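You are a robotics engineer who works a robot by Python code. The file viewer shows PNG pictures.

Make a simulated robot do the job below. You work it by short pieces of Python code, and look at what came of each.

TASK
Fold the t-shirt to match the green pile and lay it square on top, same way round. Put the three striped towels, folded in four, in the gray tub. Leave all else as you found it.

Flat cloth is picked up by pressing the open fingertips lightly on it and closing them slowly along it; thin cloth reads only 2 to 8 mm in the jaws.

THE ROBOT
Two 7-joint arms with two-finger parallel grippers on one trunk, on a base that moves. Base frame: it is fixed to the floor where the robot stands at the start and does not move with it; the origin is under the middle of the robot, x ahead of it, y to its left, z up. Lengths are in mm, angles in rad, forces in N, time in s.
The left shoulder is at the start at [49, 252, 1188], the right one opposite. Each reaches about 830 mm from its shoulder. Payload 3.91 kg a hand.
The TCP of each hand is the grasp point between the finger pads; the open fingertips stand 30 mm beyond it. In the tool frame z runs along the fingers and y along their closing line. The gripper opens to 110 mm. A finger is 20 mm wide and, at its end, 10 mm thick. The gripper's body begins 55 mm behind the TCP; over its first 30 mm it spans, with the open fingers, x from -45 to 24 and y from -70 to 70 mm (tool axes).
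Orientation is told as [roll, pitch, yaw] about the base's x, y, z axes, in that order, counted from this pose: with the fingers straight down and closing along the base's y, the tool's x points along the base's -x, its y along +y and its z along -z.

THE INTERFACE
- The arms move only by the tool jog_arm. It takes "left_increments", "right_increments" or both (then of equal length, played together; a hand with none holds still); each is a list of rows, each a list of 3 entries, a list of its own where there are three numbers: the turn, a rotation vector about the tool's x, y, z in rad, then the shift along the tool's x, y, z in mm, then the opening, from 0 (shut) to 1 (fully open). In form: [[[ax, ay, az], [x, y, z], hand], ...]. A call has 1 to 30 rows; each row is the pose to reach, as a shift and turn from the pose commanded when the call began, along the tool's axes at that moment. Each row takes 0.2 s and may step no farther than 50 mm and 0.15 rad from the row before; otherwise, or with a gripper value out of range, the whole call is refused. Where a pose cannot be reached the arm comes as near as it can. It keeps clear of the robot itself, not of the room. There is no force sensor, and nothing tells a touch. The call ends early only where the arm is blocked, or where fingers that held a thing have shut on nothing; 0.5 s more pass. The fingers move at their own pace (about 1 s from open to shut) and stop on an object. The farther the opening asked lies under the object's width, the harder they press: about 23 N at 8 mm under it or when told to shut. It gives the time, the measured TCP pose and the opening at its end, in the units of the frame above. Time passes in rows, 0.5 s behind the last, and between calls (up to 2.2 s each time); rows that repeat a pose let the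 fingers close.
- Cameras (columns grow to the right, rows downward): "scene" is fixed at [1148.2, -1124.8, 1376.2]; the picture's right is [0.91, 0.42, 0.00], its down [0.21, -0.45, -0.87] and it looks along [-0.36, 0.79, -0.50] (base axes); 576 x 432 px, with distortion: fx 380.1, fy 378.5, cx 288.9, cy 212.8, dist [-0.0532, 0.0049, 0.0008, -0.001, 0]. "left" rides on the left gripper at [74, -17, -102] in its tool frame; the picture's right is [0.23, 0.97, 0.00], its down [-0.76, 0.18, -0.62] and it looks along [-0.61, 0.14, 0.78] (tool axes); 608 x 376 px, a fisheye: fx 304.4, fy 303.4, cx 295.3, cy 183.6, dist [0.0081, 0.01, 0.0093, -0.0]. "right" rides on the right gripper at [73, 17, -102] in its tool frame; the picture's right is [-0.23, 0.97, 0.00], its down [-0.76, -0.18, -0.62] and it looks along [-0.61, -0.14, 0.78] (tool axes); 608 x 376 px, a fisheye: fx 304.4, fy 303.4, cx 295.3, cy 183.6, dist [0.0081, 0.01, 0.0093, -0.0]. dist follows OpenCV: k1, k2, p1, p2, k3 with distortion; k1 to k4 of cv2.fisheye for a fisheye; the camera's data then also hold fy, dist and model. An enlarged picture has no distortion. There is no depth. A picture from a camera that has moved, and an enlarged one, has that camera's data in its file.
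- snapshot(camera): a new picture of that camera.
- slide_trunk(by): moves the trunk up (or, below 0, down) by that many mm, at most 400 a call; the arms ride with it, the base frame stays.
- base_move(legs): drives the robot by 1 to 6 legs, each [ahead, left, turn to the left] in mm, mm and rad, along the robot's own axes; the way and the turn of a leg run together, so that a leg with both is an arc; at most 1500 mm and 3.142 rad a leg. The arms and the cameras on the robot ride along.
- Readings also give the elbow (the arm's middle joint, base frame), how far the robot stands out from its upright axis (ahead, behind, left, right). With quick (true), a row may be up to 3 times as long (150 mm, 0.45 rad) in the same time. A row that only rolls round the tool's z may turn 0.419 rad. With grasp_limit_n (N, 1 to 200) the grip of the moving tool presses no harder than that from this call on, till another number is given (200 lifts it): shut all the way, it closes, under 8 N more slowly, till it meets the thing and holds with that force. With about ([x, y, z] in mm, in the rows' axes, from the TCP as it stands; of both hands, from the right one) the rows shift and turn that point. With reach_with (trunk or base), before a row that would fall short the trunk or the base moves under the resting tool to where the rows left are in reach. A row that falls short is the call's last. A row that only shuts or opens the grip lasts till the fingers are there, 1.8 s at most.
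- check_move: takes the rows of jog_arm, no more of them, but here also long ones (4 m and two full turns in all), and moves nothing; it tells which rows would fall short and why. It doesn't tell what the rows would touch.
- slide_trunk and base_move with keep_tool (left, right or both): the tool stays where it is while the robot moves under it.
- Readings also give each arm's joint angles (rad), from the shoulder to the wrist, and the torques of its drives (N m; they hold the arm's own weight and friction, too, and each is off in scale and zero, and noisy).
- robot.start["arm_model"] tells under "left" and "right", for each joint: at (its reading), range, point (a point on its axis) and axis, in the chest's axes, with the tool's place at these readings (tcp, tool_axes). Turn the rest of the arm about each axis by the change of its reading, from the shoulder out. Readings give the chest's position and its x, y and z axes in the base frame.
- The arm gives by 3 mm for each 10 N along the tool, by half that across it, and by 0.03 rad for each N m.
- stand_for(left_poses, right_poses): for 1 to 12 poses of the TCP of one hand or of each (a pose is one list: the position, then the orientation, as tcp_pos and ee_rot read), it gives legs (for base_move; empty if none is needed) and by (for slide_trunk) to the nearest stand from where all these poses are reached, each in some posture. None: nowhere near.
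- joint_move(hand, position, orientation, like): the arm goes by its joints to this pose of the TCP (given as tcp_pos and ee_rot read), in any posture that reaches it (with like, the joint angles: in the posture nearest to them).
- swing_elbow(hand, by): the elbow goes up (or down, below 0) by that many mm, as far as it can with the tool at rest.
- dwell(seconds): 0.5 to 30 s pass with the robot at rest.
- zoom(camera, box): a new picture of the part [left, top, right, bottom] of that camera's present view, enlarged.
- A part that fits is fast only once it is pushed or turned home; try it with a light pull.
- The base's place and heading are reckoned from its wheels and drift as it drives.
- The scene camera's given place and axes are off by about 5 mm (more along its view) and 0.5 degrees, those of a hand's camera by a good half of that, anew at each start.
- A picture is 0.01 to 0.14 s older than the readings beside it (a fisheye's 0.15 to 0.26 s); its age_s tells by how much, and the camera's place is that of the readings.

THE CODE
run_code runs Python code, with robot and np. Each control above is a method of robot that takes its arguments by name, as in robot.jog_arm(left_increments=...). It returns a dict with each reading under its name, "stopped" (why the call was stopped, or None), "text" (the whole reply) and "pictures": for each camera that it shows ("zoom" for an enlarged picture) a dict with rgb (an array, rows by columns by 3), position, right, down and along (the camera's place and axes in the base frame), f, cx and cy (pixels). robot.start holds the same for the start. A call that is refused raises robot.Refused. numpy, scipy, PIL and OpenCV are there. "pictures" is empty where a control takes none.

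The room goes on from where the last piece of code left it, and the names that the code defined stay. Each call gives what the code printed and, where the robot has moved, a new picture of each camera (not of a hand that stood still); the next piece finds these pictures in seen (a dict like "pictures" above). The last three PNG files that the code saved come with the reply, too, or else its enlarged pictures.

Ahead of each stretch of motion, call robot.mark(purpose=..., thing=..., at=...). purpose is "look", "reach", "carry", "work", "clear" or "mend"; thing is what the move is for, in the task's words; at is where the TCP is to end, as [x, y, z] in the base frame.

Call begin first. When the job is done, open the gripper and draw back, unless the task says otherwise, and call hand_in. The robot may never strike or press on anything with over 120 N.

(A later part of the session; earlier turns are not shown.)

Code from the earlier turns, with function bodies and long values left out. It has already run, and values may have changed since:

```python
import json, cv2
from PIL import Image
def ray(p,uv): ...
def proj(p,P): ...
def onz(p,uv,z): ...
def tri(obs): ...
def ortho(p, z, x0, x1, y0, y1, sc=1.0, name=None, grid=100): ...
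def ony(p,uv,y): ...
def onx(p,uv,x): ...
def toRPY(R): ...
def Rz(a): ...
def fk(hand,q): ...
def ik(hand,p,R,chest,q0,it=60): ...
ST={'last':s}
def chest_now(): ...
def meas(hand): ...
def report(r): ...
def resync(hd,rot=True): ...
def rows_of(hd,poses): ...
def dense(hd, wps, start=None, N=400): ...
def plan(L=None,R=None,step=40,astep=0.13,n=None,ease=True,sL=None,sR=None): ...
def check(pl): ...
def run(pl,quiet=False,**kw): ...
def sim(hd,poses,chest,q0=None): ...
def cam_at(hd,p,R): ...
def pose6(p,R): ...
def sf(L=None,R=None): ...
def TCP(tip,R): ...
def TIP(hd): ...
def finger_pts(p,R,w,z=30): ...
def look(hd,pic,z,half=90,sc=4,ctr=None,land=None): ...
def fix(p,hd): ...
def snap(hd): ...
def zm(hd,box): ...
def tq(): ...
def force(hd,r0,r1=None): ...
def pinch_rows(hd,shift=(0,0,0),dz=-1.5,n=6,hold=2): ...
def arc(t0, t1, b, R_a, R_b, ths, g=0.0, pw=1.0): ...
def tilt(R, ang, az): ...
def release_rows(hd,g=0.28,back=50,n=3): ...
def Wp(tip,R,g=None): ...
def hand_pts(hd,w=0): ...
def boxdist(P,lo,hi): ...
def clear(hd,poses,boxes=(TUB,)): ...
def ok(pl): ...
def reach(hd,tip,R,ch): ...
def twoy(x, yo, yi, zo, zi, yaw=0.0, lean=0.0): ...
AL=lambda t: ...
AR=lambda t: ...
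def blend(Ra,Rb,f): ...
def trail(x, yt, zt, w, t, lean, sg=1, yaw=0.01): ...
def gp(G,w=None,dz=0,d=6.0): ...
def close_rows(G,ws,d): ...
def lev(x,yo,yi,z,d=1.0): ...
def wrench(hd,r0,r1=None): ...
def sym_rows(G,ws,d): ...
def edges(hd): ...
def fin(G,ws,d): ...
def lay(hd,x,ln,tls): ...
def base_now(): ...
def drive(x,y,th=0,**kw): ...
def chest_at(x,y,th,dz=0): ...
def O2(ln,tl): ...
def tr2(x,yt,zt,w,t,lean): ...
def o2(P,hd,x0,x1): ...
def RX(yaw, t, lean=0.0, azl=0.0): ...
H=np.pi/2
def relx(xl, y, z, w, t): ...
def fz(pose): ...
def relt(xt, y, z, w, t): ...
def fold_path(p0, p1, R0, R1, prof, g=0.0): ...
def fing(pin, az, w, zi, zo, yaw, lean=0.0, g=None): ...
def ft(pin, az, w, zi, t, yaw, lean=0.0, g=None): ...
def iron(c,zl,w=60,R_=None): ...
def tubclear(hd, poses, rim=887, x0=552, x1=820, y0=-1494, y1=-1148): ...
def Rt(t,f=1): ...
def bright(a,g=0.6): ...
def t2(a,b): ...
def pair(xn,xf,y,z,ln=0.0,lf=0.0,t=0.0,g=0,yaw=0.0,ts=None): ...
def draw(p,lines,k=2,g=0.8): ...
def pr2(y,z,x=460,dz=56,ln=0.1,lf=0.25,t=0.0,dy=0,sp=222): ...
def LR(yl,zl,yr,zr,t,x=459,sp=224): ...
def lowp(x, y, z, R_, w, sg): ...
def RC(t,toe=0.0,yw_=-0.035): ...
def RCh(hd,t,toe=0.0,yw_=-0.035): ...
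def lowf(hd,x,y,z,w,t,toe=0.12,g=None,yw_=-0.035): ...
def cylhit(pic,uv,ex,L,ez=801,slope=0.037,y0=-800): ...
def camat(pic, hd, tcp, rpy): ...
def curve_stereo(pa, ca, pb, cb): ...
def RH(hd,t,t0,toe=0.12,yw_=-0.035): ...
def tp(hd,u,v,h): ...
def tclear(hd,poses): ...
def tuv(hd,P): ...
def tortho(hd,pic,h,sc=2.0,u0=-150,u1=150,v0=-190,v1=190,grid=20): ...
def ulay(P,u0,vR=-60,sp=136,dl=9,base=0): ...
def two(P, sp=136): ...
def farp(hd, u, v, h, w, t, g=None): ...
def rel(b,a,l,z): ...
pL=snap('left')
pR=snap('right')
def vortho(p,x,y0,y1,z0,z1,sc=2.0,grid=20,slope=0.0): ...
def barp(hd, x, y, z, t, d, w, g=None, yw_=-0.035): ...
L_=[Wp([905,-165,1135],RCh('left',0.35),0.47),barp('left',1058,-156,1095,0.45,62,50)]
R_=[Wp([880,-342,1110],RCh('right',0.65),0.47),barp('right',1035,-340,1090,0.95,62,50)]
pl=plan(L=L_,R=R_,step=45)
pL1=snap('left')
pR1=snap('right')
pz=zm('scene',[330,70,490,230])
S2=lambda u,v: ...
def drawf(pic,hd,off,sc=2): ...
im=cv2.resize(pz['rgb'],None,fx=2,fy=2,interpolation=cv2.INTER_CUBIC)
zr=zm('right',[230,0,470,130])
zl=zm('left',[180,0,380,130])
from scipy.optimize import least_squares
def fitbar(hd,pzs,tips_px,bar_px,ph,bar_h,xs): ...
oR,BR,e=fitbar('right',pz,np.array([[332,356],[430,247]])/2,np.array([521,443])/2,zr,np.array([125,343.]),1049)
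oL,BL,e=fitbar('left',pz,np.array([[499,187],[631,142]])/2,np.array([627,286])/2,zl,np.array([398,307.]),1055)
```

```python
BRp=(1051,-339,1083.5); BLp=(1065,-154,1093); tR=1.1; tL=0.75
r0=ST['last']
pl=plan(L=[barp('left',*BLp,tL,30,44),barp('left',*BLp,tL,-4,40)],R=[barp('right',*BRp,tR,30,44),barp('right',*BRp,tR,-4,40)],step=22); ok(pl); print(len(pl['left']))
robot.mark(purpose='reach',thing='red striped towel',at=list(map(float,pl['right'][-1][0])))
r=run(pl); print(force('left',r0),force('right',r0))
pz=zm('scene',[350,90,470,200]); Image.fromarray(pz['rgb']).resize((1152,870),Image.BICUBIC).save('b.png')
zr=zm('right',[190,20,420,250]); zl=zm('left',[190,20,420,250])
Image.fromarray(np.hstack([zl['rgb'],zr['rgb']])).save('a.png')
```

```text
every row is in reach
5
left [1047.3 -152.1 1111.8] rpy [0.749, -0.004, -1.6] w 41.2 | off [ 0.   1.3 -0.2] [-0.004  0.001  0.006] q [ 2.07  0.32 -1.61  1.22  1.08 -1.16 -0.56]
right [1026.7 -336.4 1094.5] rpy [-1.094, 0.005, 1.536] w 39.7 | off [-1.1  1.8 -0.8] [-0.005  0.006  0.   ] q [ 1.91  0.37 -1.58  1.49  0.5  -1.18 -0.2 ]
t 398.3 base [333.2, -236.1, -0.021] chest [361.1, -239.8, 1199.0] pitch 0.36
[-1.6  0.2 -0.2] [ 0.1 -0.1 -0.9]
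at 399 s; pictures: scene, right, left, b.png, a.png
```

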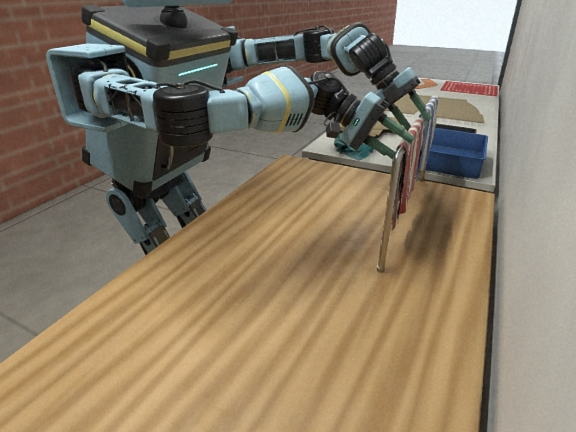

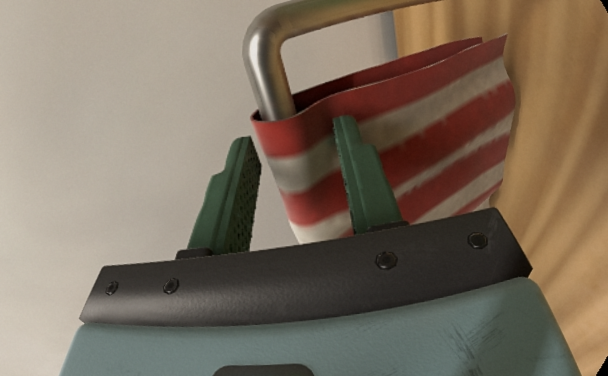

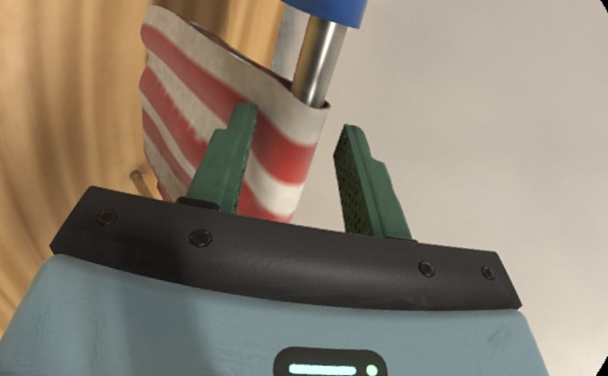

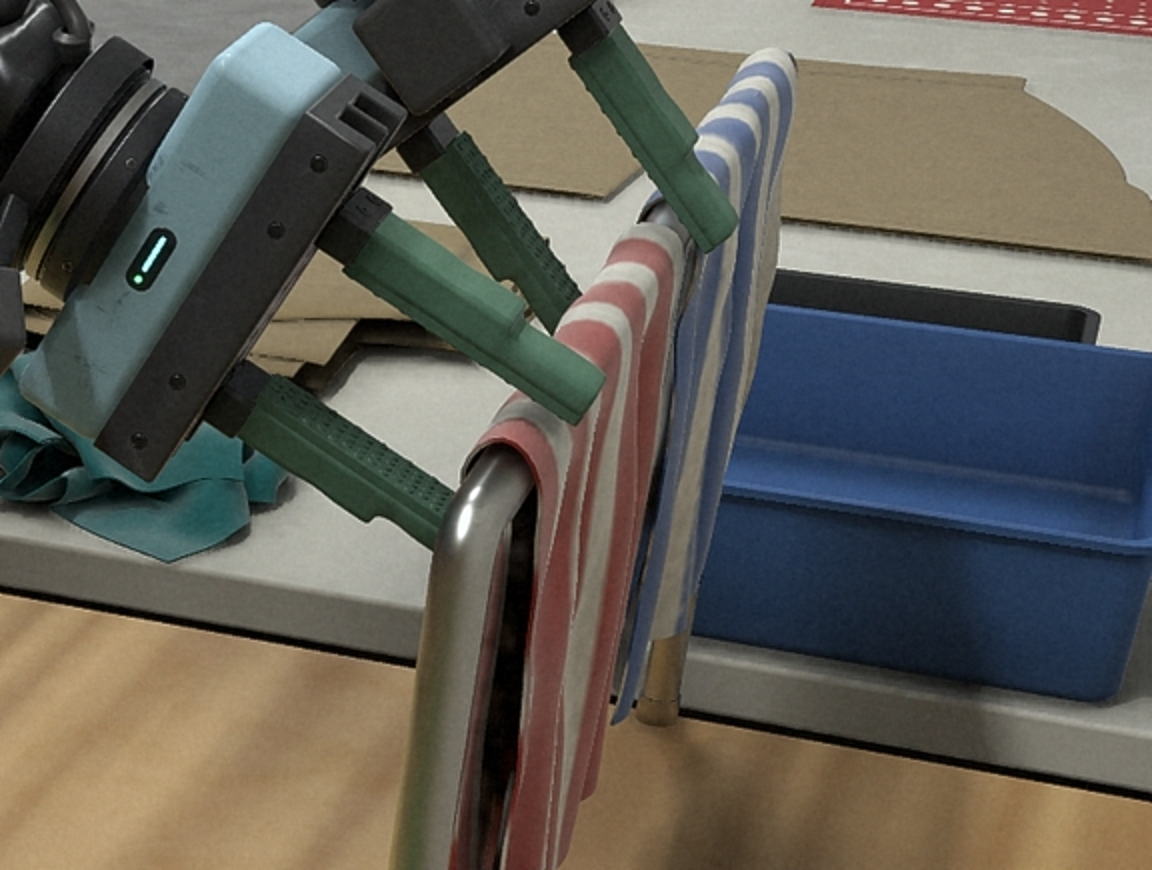

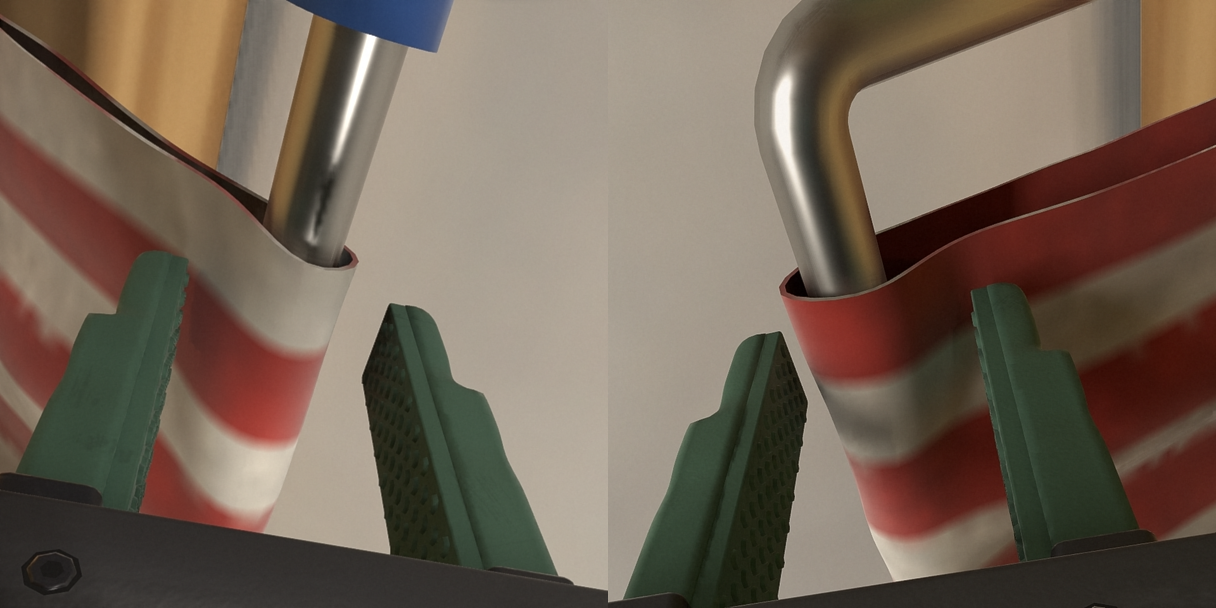

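```python
def barin(hd,pic,uv,dia_px):
    d=ray(pic,np.array(uv,float))[0]; s=15.5*pic['f']/dia_px/np.dot(d,pic['along']); B=np.array(pic['position'])+s*d
    P,Rm=meas(hd); return B.round(1),((B-P)@Rm-[0,0,30]).round(1)
for hd,pic,uv,dp,B0 in(('right',zr,(235,283),84,BR),('left',zl,(306,245),80,BL)):
    P,Rm=meas(hd); X=ony(pic,np.array(uv,float),B0[1])[0]
    d=ray(pic,np.array(uv,float))[0]; o=np.array(pic['position']); Y=o+d*np.dot(B0-o,d)
    print(hd,barin(hd,pic,uv,dp),'nearest',Y.round(1),((Y-P)@Rm-[0,0,30]).round(1),Rm[:,1].round(2))
```

```text
right (array([1043.4, -361.1, 1087.8]), array([ 24. ,  -2. , -11.3])) nearest [1049.9 -358.3 1085.7] [21.  -3.1 -4.6] [-0.46  0.01 -0.89]
left (array([1064.8, -132.4, 1093.9]), array([20.3,  0.2, -5.4])) nearest [1065.9 -133.  1093. ] [19.7  0.4 -4. ] [ 0.73 -0.02  0.68]
at 399 s; pictures: none, as the robot has not moved
```

```python
BRp=(1051.5,-339,1086); r0=ST['last']
pl={'left':[barp('left',*BLp,tL,-4,40,g) for g in(0.2,0,0)],'right':[barp('right',*BRp,tR,-3,40,g) for g in(0.2,0,0)]}
robot.mark(purpose='reach',thing='red striped towel',at=list(map(float,pl['right'][-1][0])))
r=run(pl,grasp_limit_n=10); print(force('left',r0),force('right',r0))
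zr=zm('right',[190,20,420,250]); zl=zm('left',[190,20,420,250])
Image.fromarray(np.hstack([zl['rgb'],zr['rgb']])).save('a.png')
```

```text
left [1046.8 -152.3 1110.4] rpy [0.747, -0.003, -1.602] w 18.9 | off [-0.5  1.1 -1.6] [-0.003  0.003  0.004] q [ 2.06  0.32 -1.61  1.23  1.08 -1.16 -0.56]
right [1027.2 -336.5 1096.3] rpy [-1.094, 0.0, 1.536] w 18.6 | off [-0.3  1.7 -1.9] [0.    0.006 0.   ] q [ 1.92  0.37 -1.57  1.5   0.5  -1.19 -0.2 ]
t 401.6 base [333.2, -236.1, -0.021] chest [361.5, -240.0, 1198.9] pitch 0.361
[-1.1 -0.6 -3.6] [ 3.   1.  -7.4]
at 402 s; pictures: scene, right, left, a.png
```

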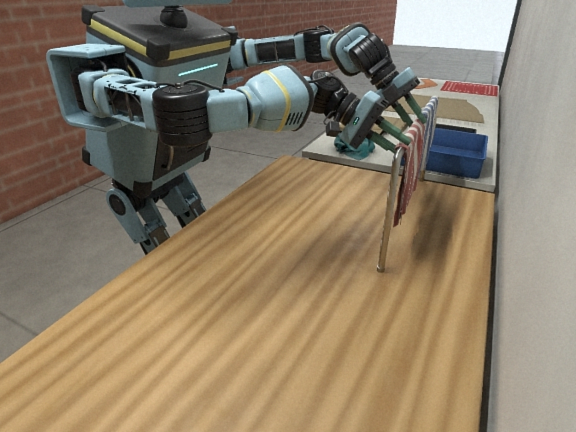

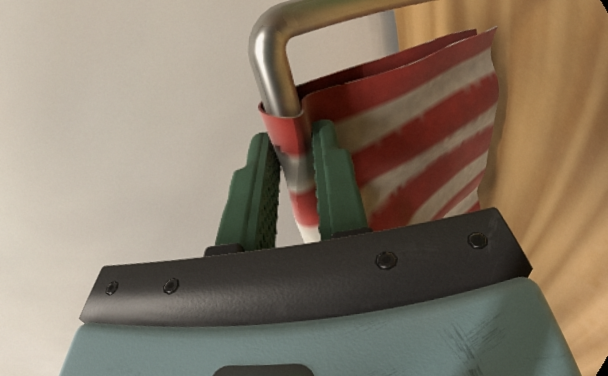

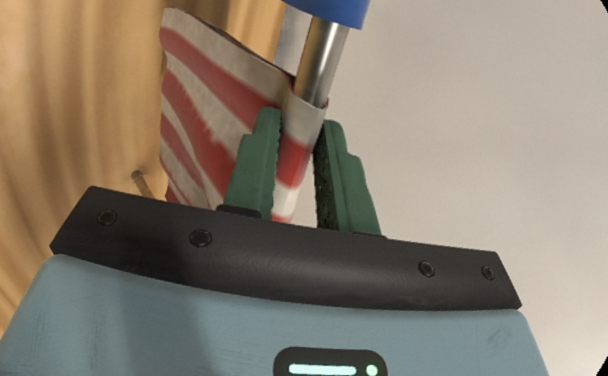

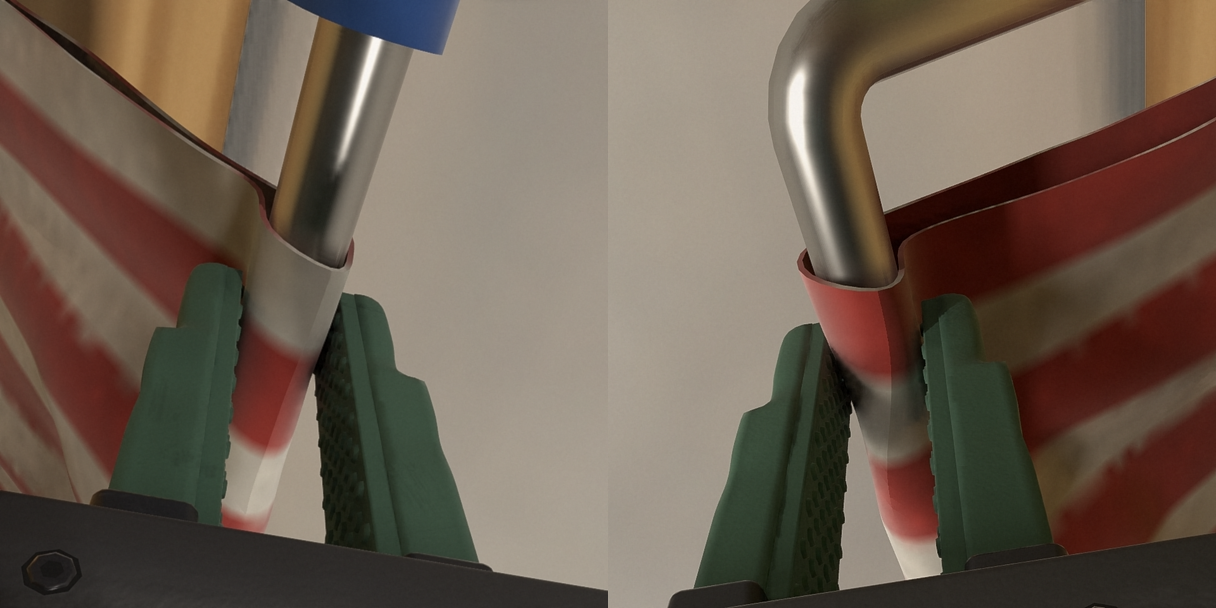

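```python
BRp=(1051,-339,1083.5); BLp=(1064.5,-154,1091.5)
ds=(0,4,8,12,17,24)
pl={'left':[barp('left',*BLp,tL,d,40,0) for d in ds],'right':[barp('right',*BRp,tR,d,40,0) for d in ds]}
robot.mark(purpose='carry',thing='red striped towel',at=list(map(float,pl['right'][-1][0])))
r=run(pl); print(force('left',r0),force('right',r0))
zr=zm('right',[190,20,420,250]); zl=zm('left',[190,20,420,250])
Image.fromarray(np.hstack([zl['rgb'],zr['rgb']])).save('a.png')
```

```text
left [1028.3 -151.4 1130.9] rpy [0.747, -0.007, -1.604] w 2.5 | off [ 0.6  1.3 -0.1] [-0.007  0.003  0.002] q [ 2.1   0.36 -1.6   1.32  1.08 -1.22 -0.52]
right [1002.4 -336.2 1107.5] rpy [-1.1, -0.003, 1.536] w 2.5 | off [-0.5  1.1 -0.5] [ 0.003 -0.     0.   ] q [ 1.93  0.41 -1.56  1.61  0.5  -1.26 -0.17]
t 404.0 base [333.2, -236.1, -0.021] chest [361.4, -239.9, 1198.9] pitch 0.361
[ 2.2 -0.4 -1.1] [ 1.6  0.3 -0.5]
at 404 s; pictures: scene, right, left, a.png
```

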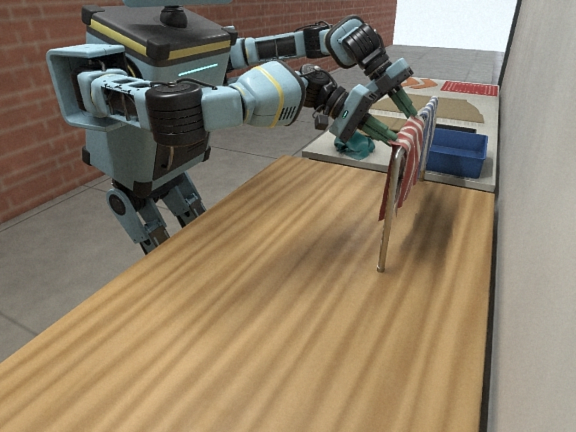

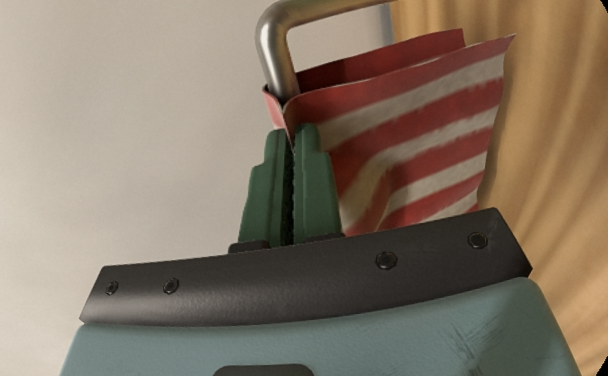

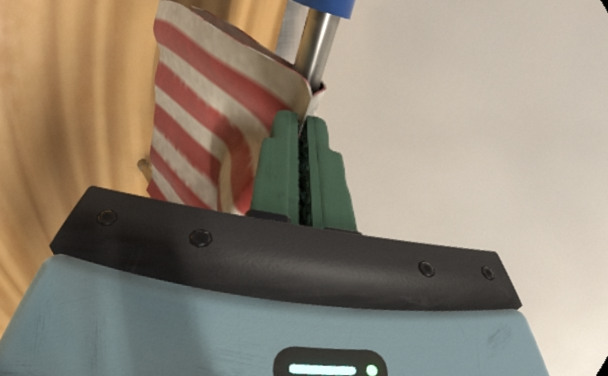

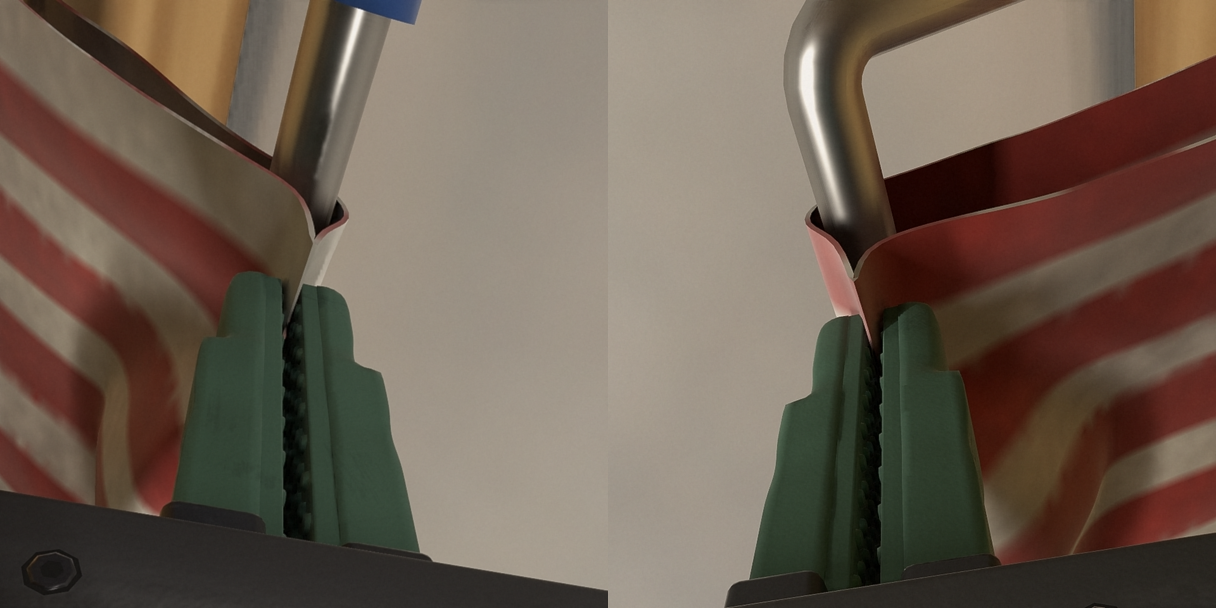

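```python
OFF=np.array([9,185,7.0])
path=[(1005,1150,0.85,0.7),(965,1225,0.55,0.5),(900,1250,0.3,0.3),(830,1205,0.1,0.1),(800,1130,0.0,0.0)]
R_=[Wp([x,-339,z],RCh('right',a),0) for x,z,a,b in path]
L_=[Wp(np.array([x+5,-339,z])+OFF,RCh('left',b),0) for x,z,a,b in path]
pl=plan(L=L_,R=R_,step=36); ok(pl); print(len(pl['left']))
robot.mark(purpose='carry',thing='red striped towel',at=list(map(float,pl['right'][-1][0])))
r=run(pl,grasp_limit_n=200)
pz=zm('scene',[220,70,420,260]); Image.fromarray(pz['rgb']).resize((1152,870),Image.BICUBIC).save('b.png')
Image.fromarray(vortho(pz,803,-400,-80,880,1180,3.0)).save('a.png')
```

```text
every row is in reach
12
left [ 814.  -153.5 1167.4] rpy [0.001, -0.01, -1.602] w 2.2 | off [0.  0.5 0.4] [-0.01  -0.001  0.004] q [ 2.28  0.45 -1.55  1.61  1.9  -1.72 -0.39]
right [ 799.5 -338.  1160.4] rpy [0.0, 0.0, 1.538] w 2.5 | off [-0.5  1.   0.4] [ 0.    -0.     0.002] q [ 2.26  0.44 -1.53  1.65  1.89 -1.72 -0.32]
t 407.7 base [333.2, -236.1, -0.021] chest [361.4, -240.0, 1198.5] pitch 0.362
at 408 s; pictures: scene, right, left, b.png, a.png
```

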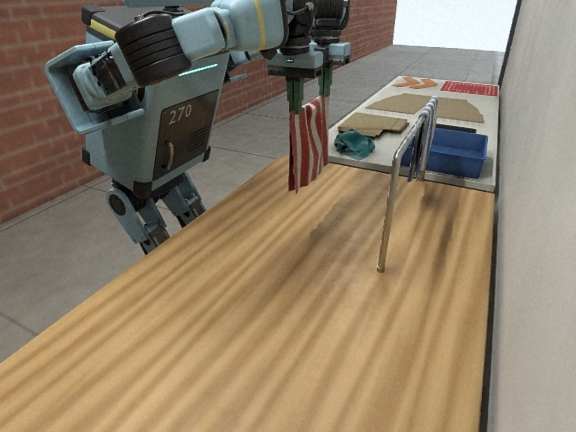

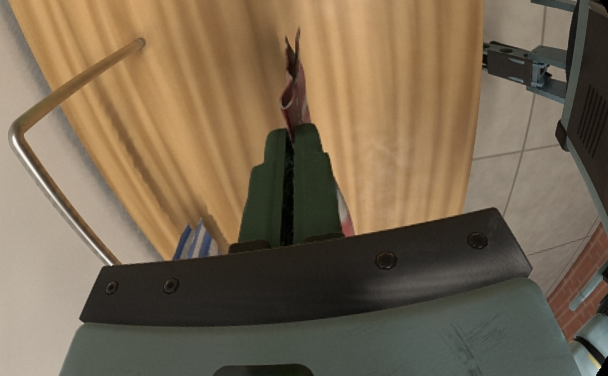

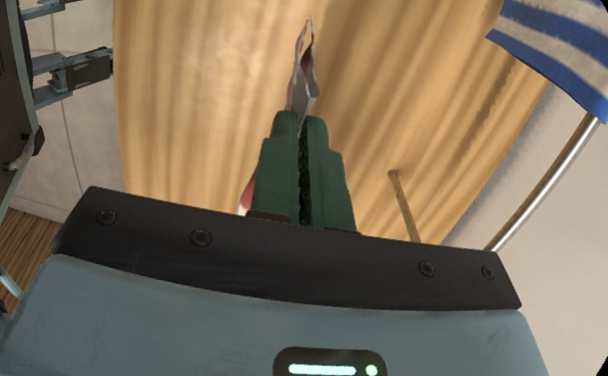

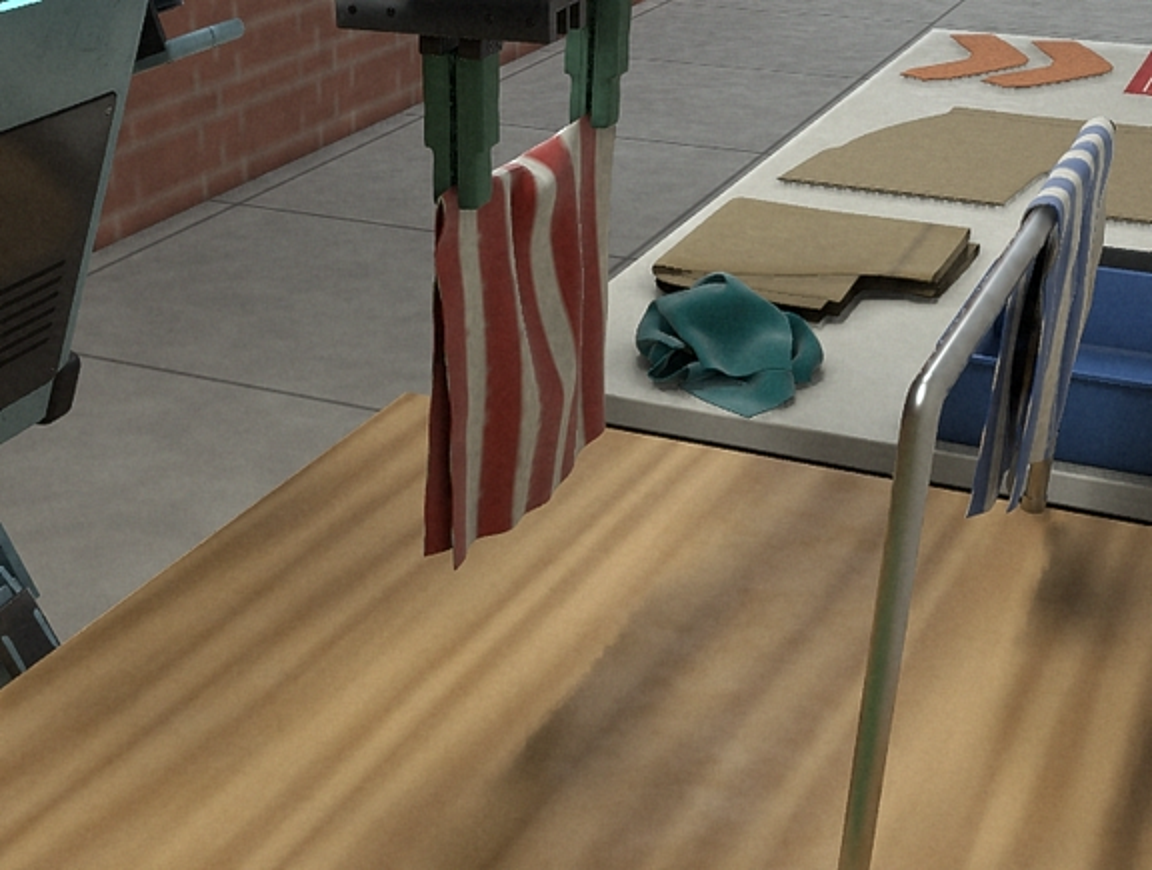

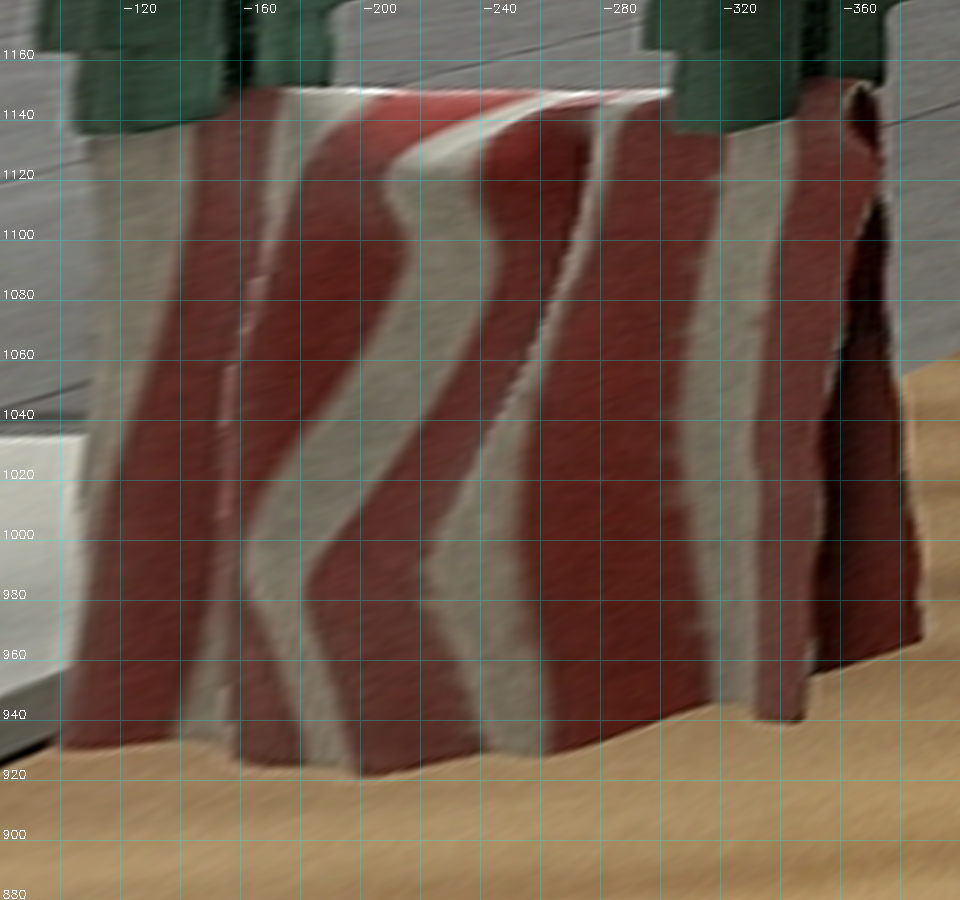

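```python
b=base_now(); print(b)
def pairp(c,psi,t,sp=188,lean=0.0,far=None):
    # both hands about centre c (right frame), the pair turned by psi from side-by-side; tips swung t about the line between the hands
    T=Rz(psi); out=[]
    for hd,s in(('left',1),('right',-1)):
        R_=T@tilt(RCh(hd,0,0,0.0),t,0); p=np.array(c,float)+T@np.array([0,s*sp/2,0])
        if hd=='left': p=p+OL
        out.append(Wp(p,R_,0))
    return out
OL=np.array([9,-4,4.0])
def test(an,lc,quiet=True):
    # an: near hand's distance ahead; lc: lateral place of the towel's middle
    th=b[2]; ac=an+94; P=[]
    for a,l,z,psi,t in[(470,-10,1110,0,0),(480,-40,1090,-H/2,0),(ac,lc-150,1020,-H,0),(ac,lc-90,960,-H,0.15),(ac,lc,880,-H,0.4),(ac,lc+95,812,-H,0.7)]:
        P.append(pairp(rel(b,a,l,z),th+psi,t))
    pl=plan(L=[p[0] for p in P],R=[p[1] for p in P],n=24)
    r=robot.check_move(**{hd+'_increments':rows_of(hd,o) for hd,o in pl.items()}); return r['text'][:330]
for an in(380,410,440):
    for lc in(0,40):
        print(an,lc,test(an,lc))
```

```text
[ 3.31007834e+02 -2.39309891e+02 -2.27029107e-02]
380 0 left hand would fall short: row 12, 13, 14, 15 (row 12: the arm would meet the robot's body; short by 28.0 mm and 0.087 rad; another posture of the arm reaches the last pose; with reach_with the robot looks for a place from which the rows are in reach)
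right hand would fall short: row 23, 24 (row 23: the arm would meet the robot
380 40 left hand would fall short: row 13, 14 (row 13: the arm would meet the robot's body; short by 23.0 mm and 0.105 rad; another posture of the arm reaches the last pose; with reach_with the robot looks for a place from which the rows are in reach)
right hand would fall short: row 21, 22, 23, 24 (row 21: the arm would meet the robot
410 0 left hand would fall short: row 11, 12, 13, 14, 15, 16 (row 11: the arm would meet the robot's body; short by 9.0 mm and 0.035 rad; another posture of the arm reaches the last pose; with reach_with the robot looks for a place from which the rows are in reach)
right hand would fall short: row 22, 23, 24 (row 22: the arm would mee
410 40 left hand would fall short: row 12, 13, 14, 15 (row 12: the arm would meet the robot's body; short by 23.0 mm and 0.087 rad; another posture of the arm reaches the last pose; with reach_with the robot looks for a place from which the rows are in reach)
right hand would fall short: row 21, 22, 23, 24 (row 21: the arm would meet t
440 0 left hand would fall short: row 11, 12, 13, 14, 15, 16, 17, 18 (row 11: the arm would meet the robot's body; short by 23.0 mm and 0.07 rad; another posture of the arm reaches the last pose; with reach_with the robot looks for a place from which the rows are in reach)
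right hand would fall short: row 22, 23, 24 (row 22: the arm w
440 40 left hand would fall short: row 11, 12, 13, 14, 15, 16, 24 (row 11: the arm would meet the robot's body; short by 9.0 mm and 0.035 rad; another posture of the arm reaches the last pose; with reach_with the robot looks for a place from which the rows are in reach)
right hand would fall short: row 21, 22, 23, 24 (row 21: the arm w
at 409 s; pictures: scene
```

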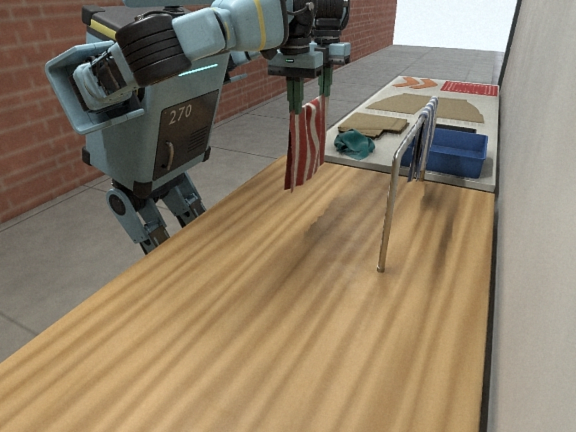

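```python
def testc(an,lc,t=1.3):
    th=b[2]; L_=[];R_=[]
    for a,z,tt in[(450,1000,0.5),(an-25,860,1.0),(an-25,800,t),(an,798,t),(an+15,925,0.55),(an+20,1100,0.0)]:
        L_.append(Wp(rel(b,a,lc+75,z),RH('left',tt,t,yw_=th),0.5)); R_.append(Wp(rel(b,a,lc-75,z),RH('right',tt,t,yw_=th),0.5))
    pl=plan(L=L_,R=R_,n=28)
    r=robot.check_move(**{hd+'_increments':rows_of(hd,o) for hd,o in pl.items()}); return r['text'][:300]
for an in(380,410,440,470):
    for lc in(0,40):
        print(an,lc,testc(an,lc))
```

```text
380 0 every row is in reach
380 40 left hand would fall short: row 9, 10, 11, 12 (row 9: joint 4 at its end (1 is at the shoulder); short by 33.0 mm and 0.087 rad; another posture of the arm reaches the last pose; with reach_with the robot looks for a place from which the rows are in reach)
410 0 every row is in reach
410 40 every row is in reach
440 0 every row is in reach
440 40 every row is in reach
470 0 every row is in reach
470 40 every row is in reach
at 409 s; pictures: scene
```

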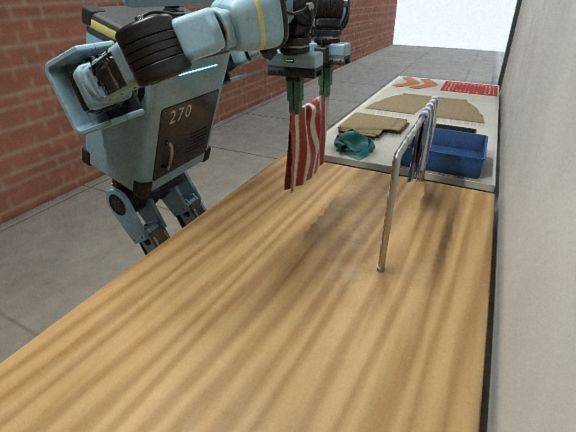

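```python
def pairp(c,psi,tl,tr,sp=188):
    T=Rz(psi); out=[]
    for hd,s,t in(('left',1,tl),('right',-1,tr)):
        R_=T@tilt(RCh(hd,0,0,0.0),t,0); p=np.array(c,float)+T@np.array([0,s*sp/2,0])
        if hd=='left': p=p+OL
        out.append(Wp(p,R_,0))
    return out
import re
def short(t): return ' / '.join(re.sub(r'\(row.*?: (.{0,34}).*',r'\1',l) for l in t.split('\n'))
def test(an,lc,t0,t1,dth=0):
    th=b[2]+dth; ac=an+94; P=[]
    for a,l,z,psi,tl,tr in[(470,-10,1110,0,0,0),(480,-40,1090,-H/2,t0/2,t0/2),(ac,lc-130,1010,-H,t0,t0),(ac,lc-75,960,-H,t0,t0),(ac,lc+10,880,-H,0.5,(t0+t1)/2),(ac,lc+95,812,-H,0.6,t1)]:
        c=np.array([b[0],b[1],0])+Rz(th)@np.array([a,l,z]); P.append(pairp(c,th+psi,tl,tr))
    pl=plan(L=[p[0] for p in P],R=[p[1] for p in P],n=24)
    r=robot.check_move(**{hd+'_increments':rows_of(hd,o) for hd,o in pl.items()}); return short(r['text'])
for an in(410,440):
    for lc in(0,30):
        for t0,t1 in((0.3,0.3),(0.45,0.15)):
            print(an,lc,t0,t1,test(an,lc,t0,t1))
```

```text
410 0 0.3 0.3 left hand would fall short: row 14, 15 the arm would meet the robot's bod
410 0 0.45 0.15 every row is in reach
410 30 0.3 0.3 right hand would fall short: row 23, 24 the arm would meet the robot's bod
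410 30 0.45 0.15 every row is in reach
440 0 0.3 0.3 left hand would fall short: row 13, 14, 15, 16, 17 the arm would meet the robot's bod
440 0 0.45 0.15 left hand would fall short: row 14, 15, 16 the arm is stretched; short by 7.0
440 30 0.3 0.3 left hand would fall short: row 14, 15, 16 the arm would meet the robot's bod / right hand would fall short: row 23, 24 the arm would meet the robot's bod
440 30 0.45 0.15 every row is in reach
at 409 s; pictures: scene
```

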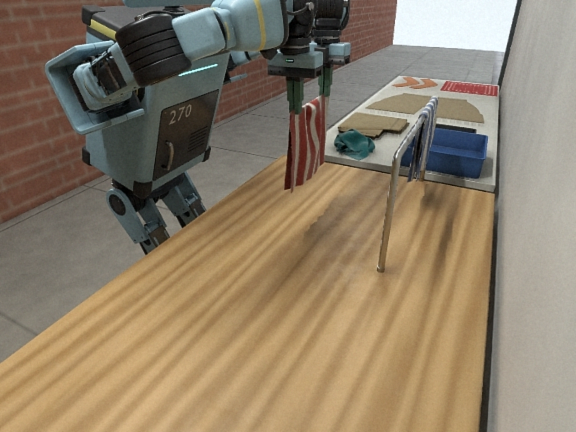

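```python
robot.mark(purpose='carry',thing='red striped towel',at=[535,-862,1160])
r=drive(66,-760,-0.027)
pL=snap('left'); pR=snap('right')
a=ortho(pL,800,420,620,-1000,-500,2.0,None,20); c=ortho(pR,798,420,620,-1000,-500,2.0,None,20)
Image.fromarray(np.vstack([a,c])).save('c.png')
pz=zm('scene',[0,60,260,320]); Image.fromarray(pz['rgb']).resize((1152,870),Image.BICUBIC).save('b.png')
```

```text
left [ 554.5 -647.1 1167.6] rpy [-0.002, -0.002, -1.602] w 2.2 | off [0. 0. 0.] [-0.002  0.002  0.003] q [ 2.28  0.44 -1.55  1.61  1.9  -1.72 -0.39]
right [ 540.3 -831.7 1160.1] rpy [-0.002, -0.002, 1.54] w 2.5 | off [0. 0. 0.] [ 0.002 -0.002  0.003] q [ 2.26  0.44 -1.53  1.65  1.89 -1.72 -0.32]
t 413.8 base [69.8, -729.4, -0.022] chest [102.5, -734.1, 1198.4] pitch 0.362
base [ 7.2107e+01 -7.3344e+02 -2.2000e-02]
at 415 s; pictures: scene, right, left, c.png, b.png
```

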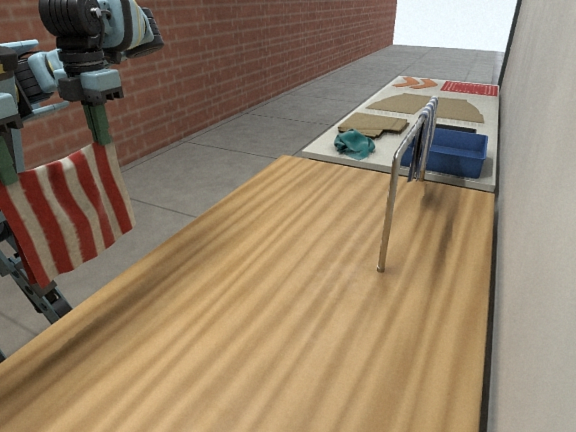

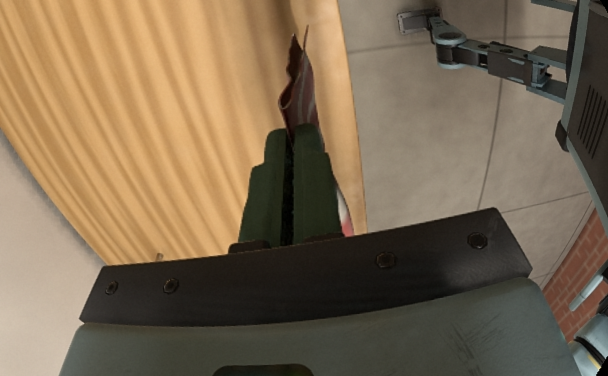

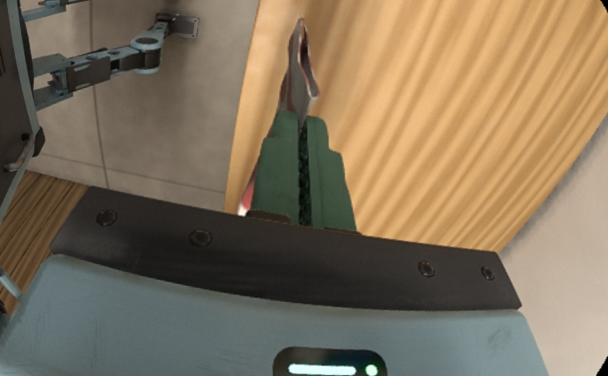

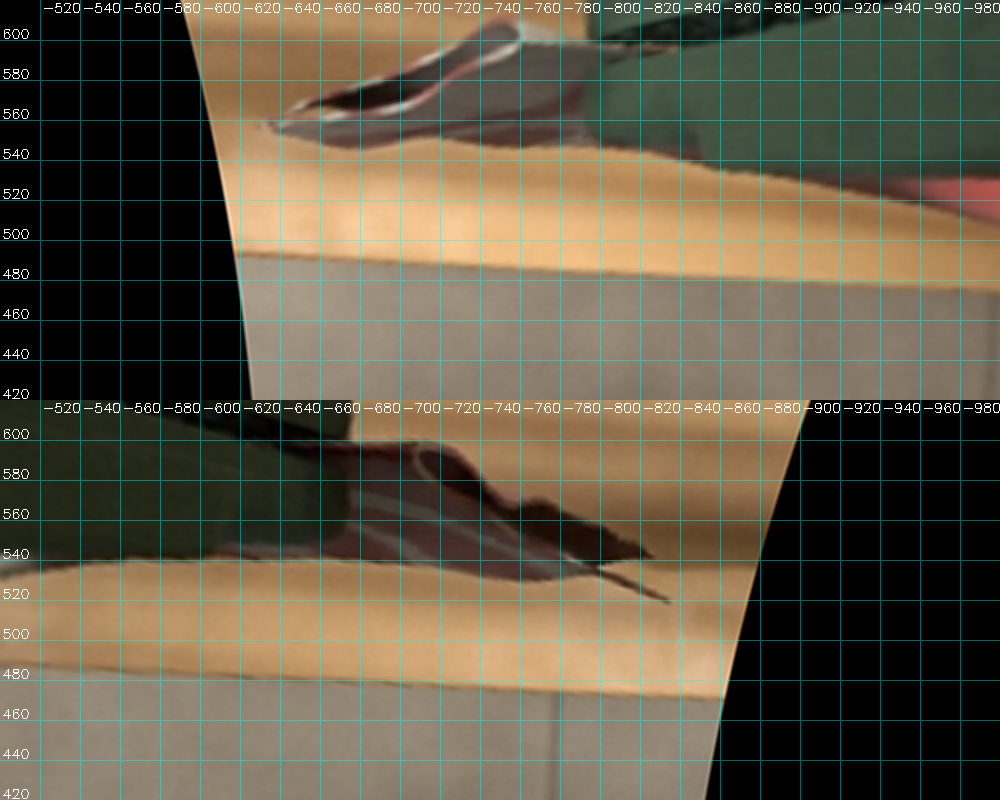

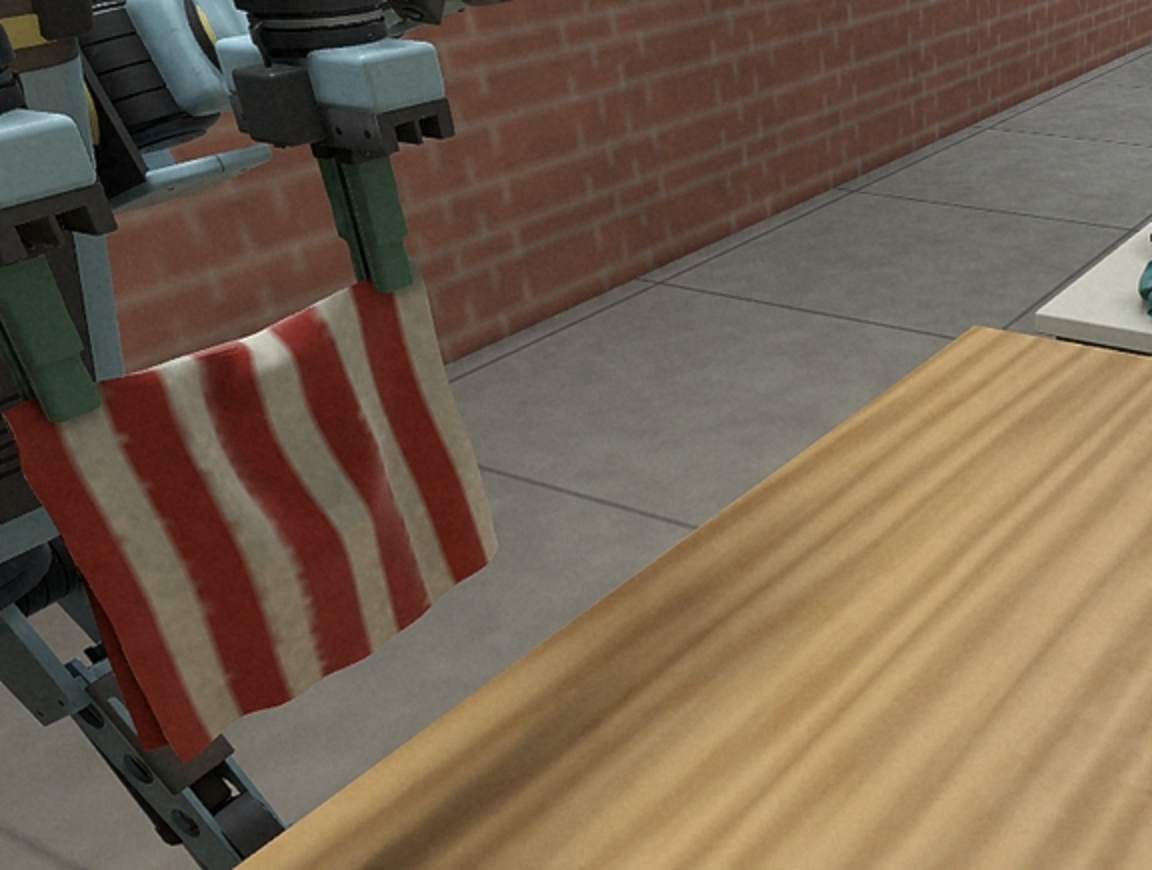

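```python
b=base_now(); TH=-0.046
def ex(y): return 477+0.046*(y+720)
print([onx(pz,np.array(u,float)/2,541).round() for u in[(75,415),(5,410),(182,763),(143,748)]],[onx(pz,np.array(u,float)/2,547).round() for u in[(393,288),(422,265),(497,555)]])
y0=b[1]+22-130
P=[pairp([548,-775,1100],TH-H*0.45,0.15,0.15,190),pairp([562,-815,1060],TH-H*0.82,0.35,0.35,193),pairp([ex(y0)+94,y0,1020],TH-H,0.47,0.47,195)]
pl=plan(L=[p[0] for p in P],R=[p[1] for p in P],step=35,astep=0.125); ok(pl); print(len(pl['left']))
robot.mark(purpose='carry',thing='red striped towel',at=list(map(float,pl['right'][-1][0])))
r=run(pl)
pz=zm('scene',[0,180,240,400]); Image.fromarray(pz['rgb']).resize((1152,870),Image.BICUBIC).save('b.png')
print(TIP('left'),TIP('right'))
```

```text
[array([[ 541., -834., 1130.]]), array([[ 541., -860., 1143.]]), array([[ 541., -852.,  930.]]), array([[ 541., -866.,  952.]])] [array([[ 547., -653., 1134.]]), array([[ 547., -630., 1141.]]), array([[ 547., -626.,  936.]])]
every row is in reach
15
left [ 671.8 -835.5 1050.1] rpy [0.473, -0.005, 3.093] w 2.2 | off [-0.6  0.9 -0.6] [-0.003  0.005 -0.003] q [ 1.91 -0.05 -1.38  0.81  1.75 -1.35 -2.34]
right [ 470.3 -822.4 1046.3] rpy [-0.475, -0.007, -0.042] w 2.5 | off [ 1.7  1.  -0.4] [-0.005 -0.007  0.004] q [ 2.31  0.19 -1.89  1.84  1.86 -1.72  1.56]
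t 418.3 base [70.0, -729.0, -0.022] chest [103.1, -732.7, 1197.7] pitch 0.363
[ 671.00278411 -849.14415028 1023.39416525] [ 469.91050822 -836.11589521 1019.62187198]
at 418 s; pictures: scene, right, left, b.png
```

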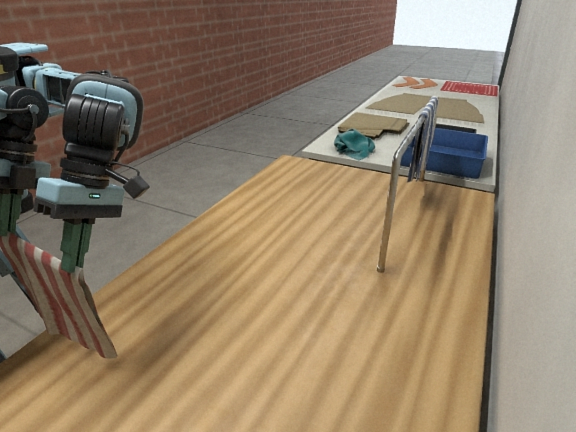

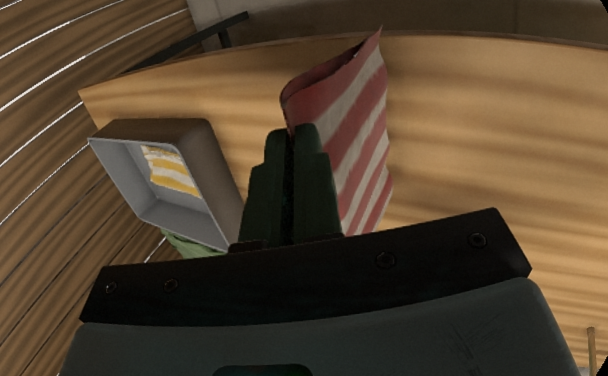

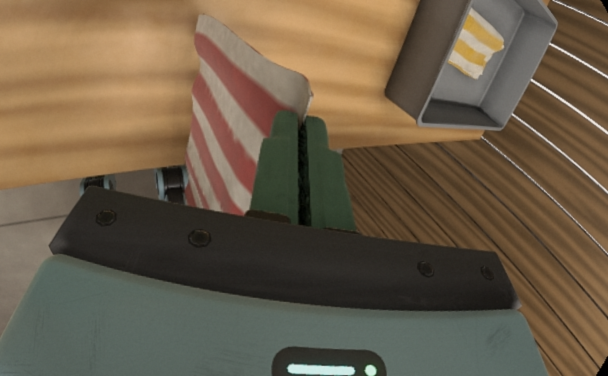

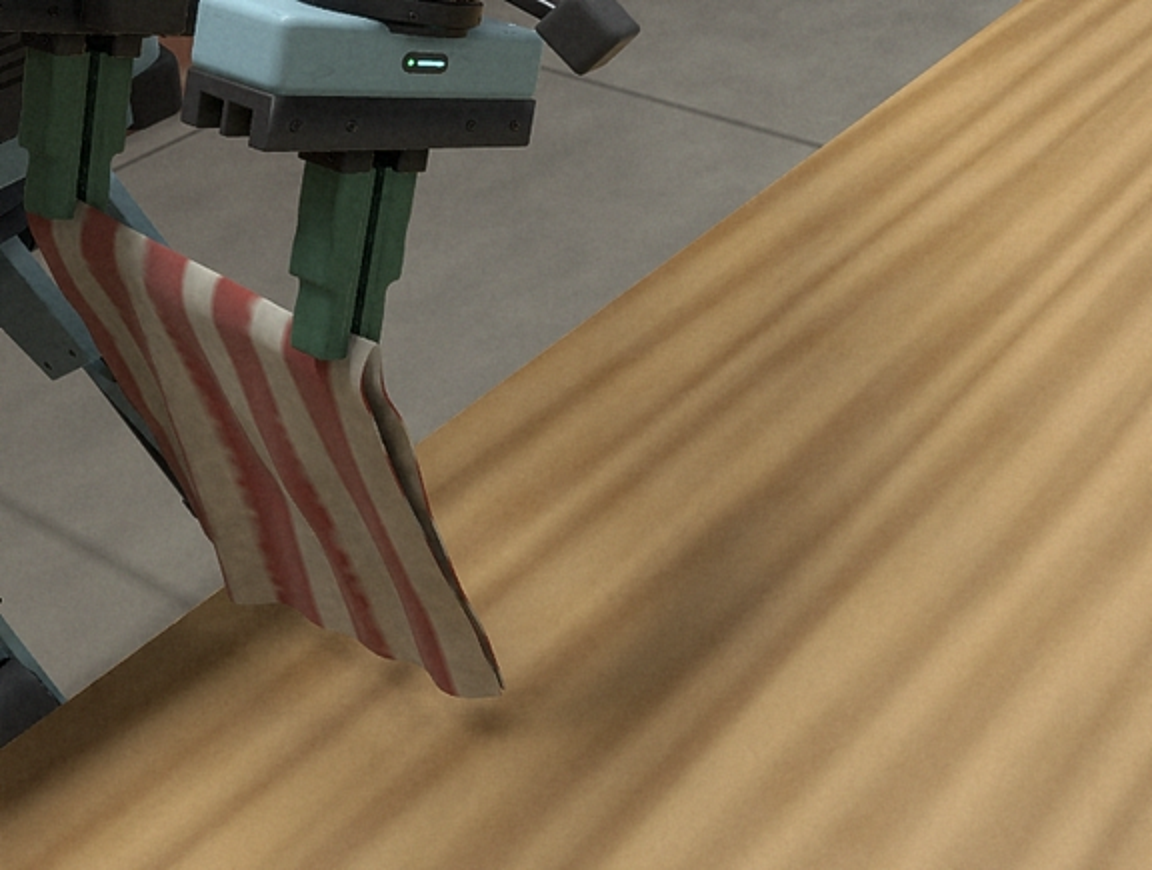

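```python
pR=snap('right'); pL=snap('left')
zr=zm('right',[270,0,430,130]); Image.fromarray(bright(zr['rgb'],0.7)).resize((912,912),Image.BICUBIC).save('a.png')
print('edge',[onz(pR,np.array(u,float),797).round(1) for u in[(250,42),(400,34),(500,37)]])
print('corner',[onz(pR,np.array([381,26.]),z).round(1) for z in(815,825)])
print('far corner',[onz(pL,np.array([200,14.]),z).round(1) for z in(820,830)])
print('left edge',[onz(pL,np.array(u,float),799).round(1) for u in[(50,183),(170,167),(400,146)]])
print('scene tips',onz(pz,np.array([50,217])/2,1019).round(),onz(pz,np.array([322,358])/2,1019).round())
```

```text
edge [array([[  454.6, -1015.9,   797. ]]), array([[ 471.3, -821.2,  797. ]]), array([[ 476.6, -715.7,  797. ]])]
corner [array([[ 457.1, -836. ,  815. ]]), array([[ 455.1, -833.5,  825. ]])]
far corner [array([[ 688.9, -839.4,  820. ]]), array([[ 690.7, -837.4,  830. ]])]
left edge [array([[ 490.1, -638.2,  799. ]]), array([[ 482.5, -807.2,  799. ]]), array([[  459.5, -1256.7,   799. ]])]
scene tips [[ 467. -846. 1019.]] [[ 665. -864. 1019.]]
at 420 s; pictures: a.png
```

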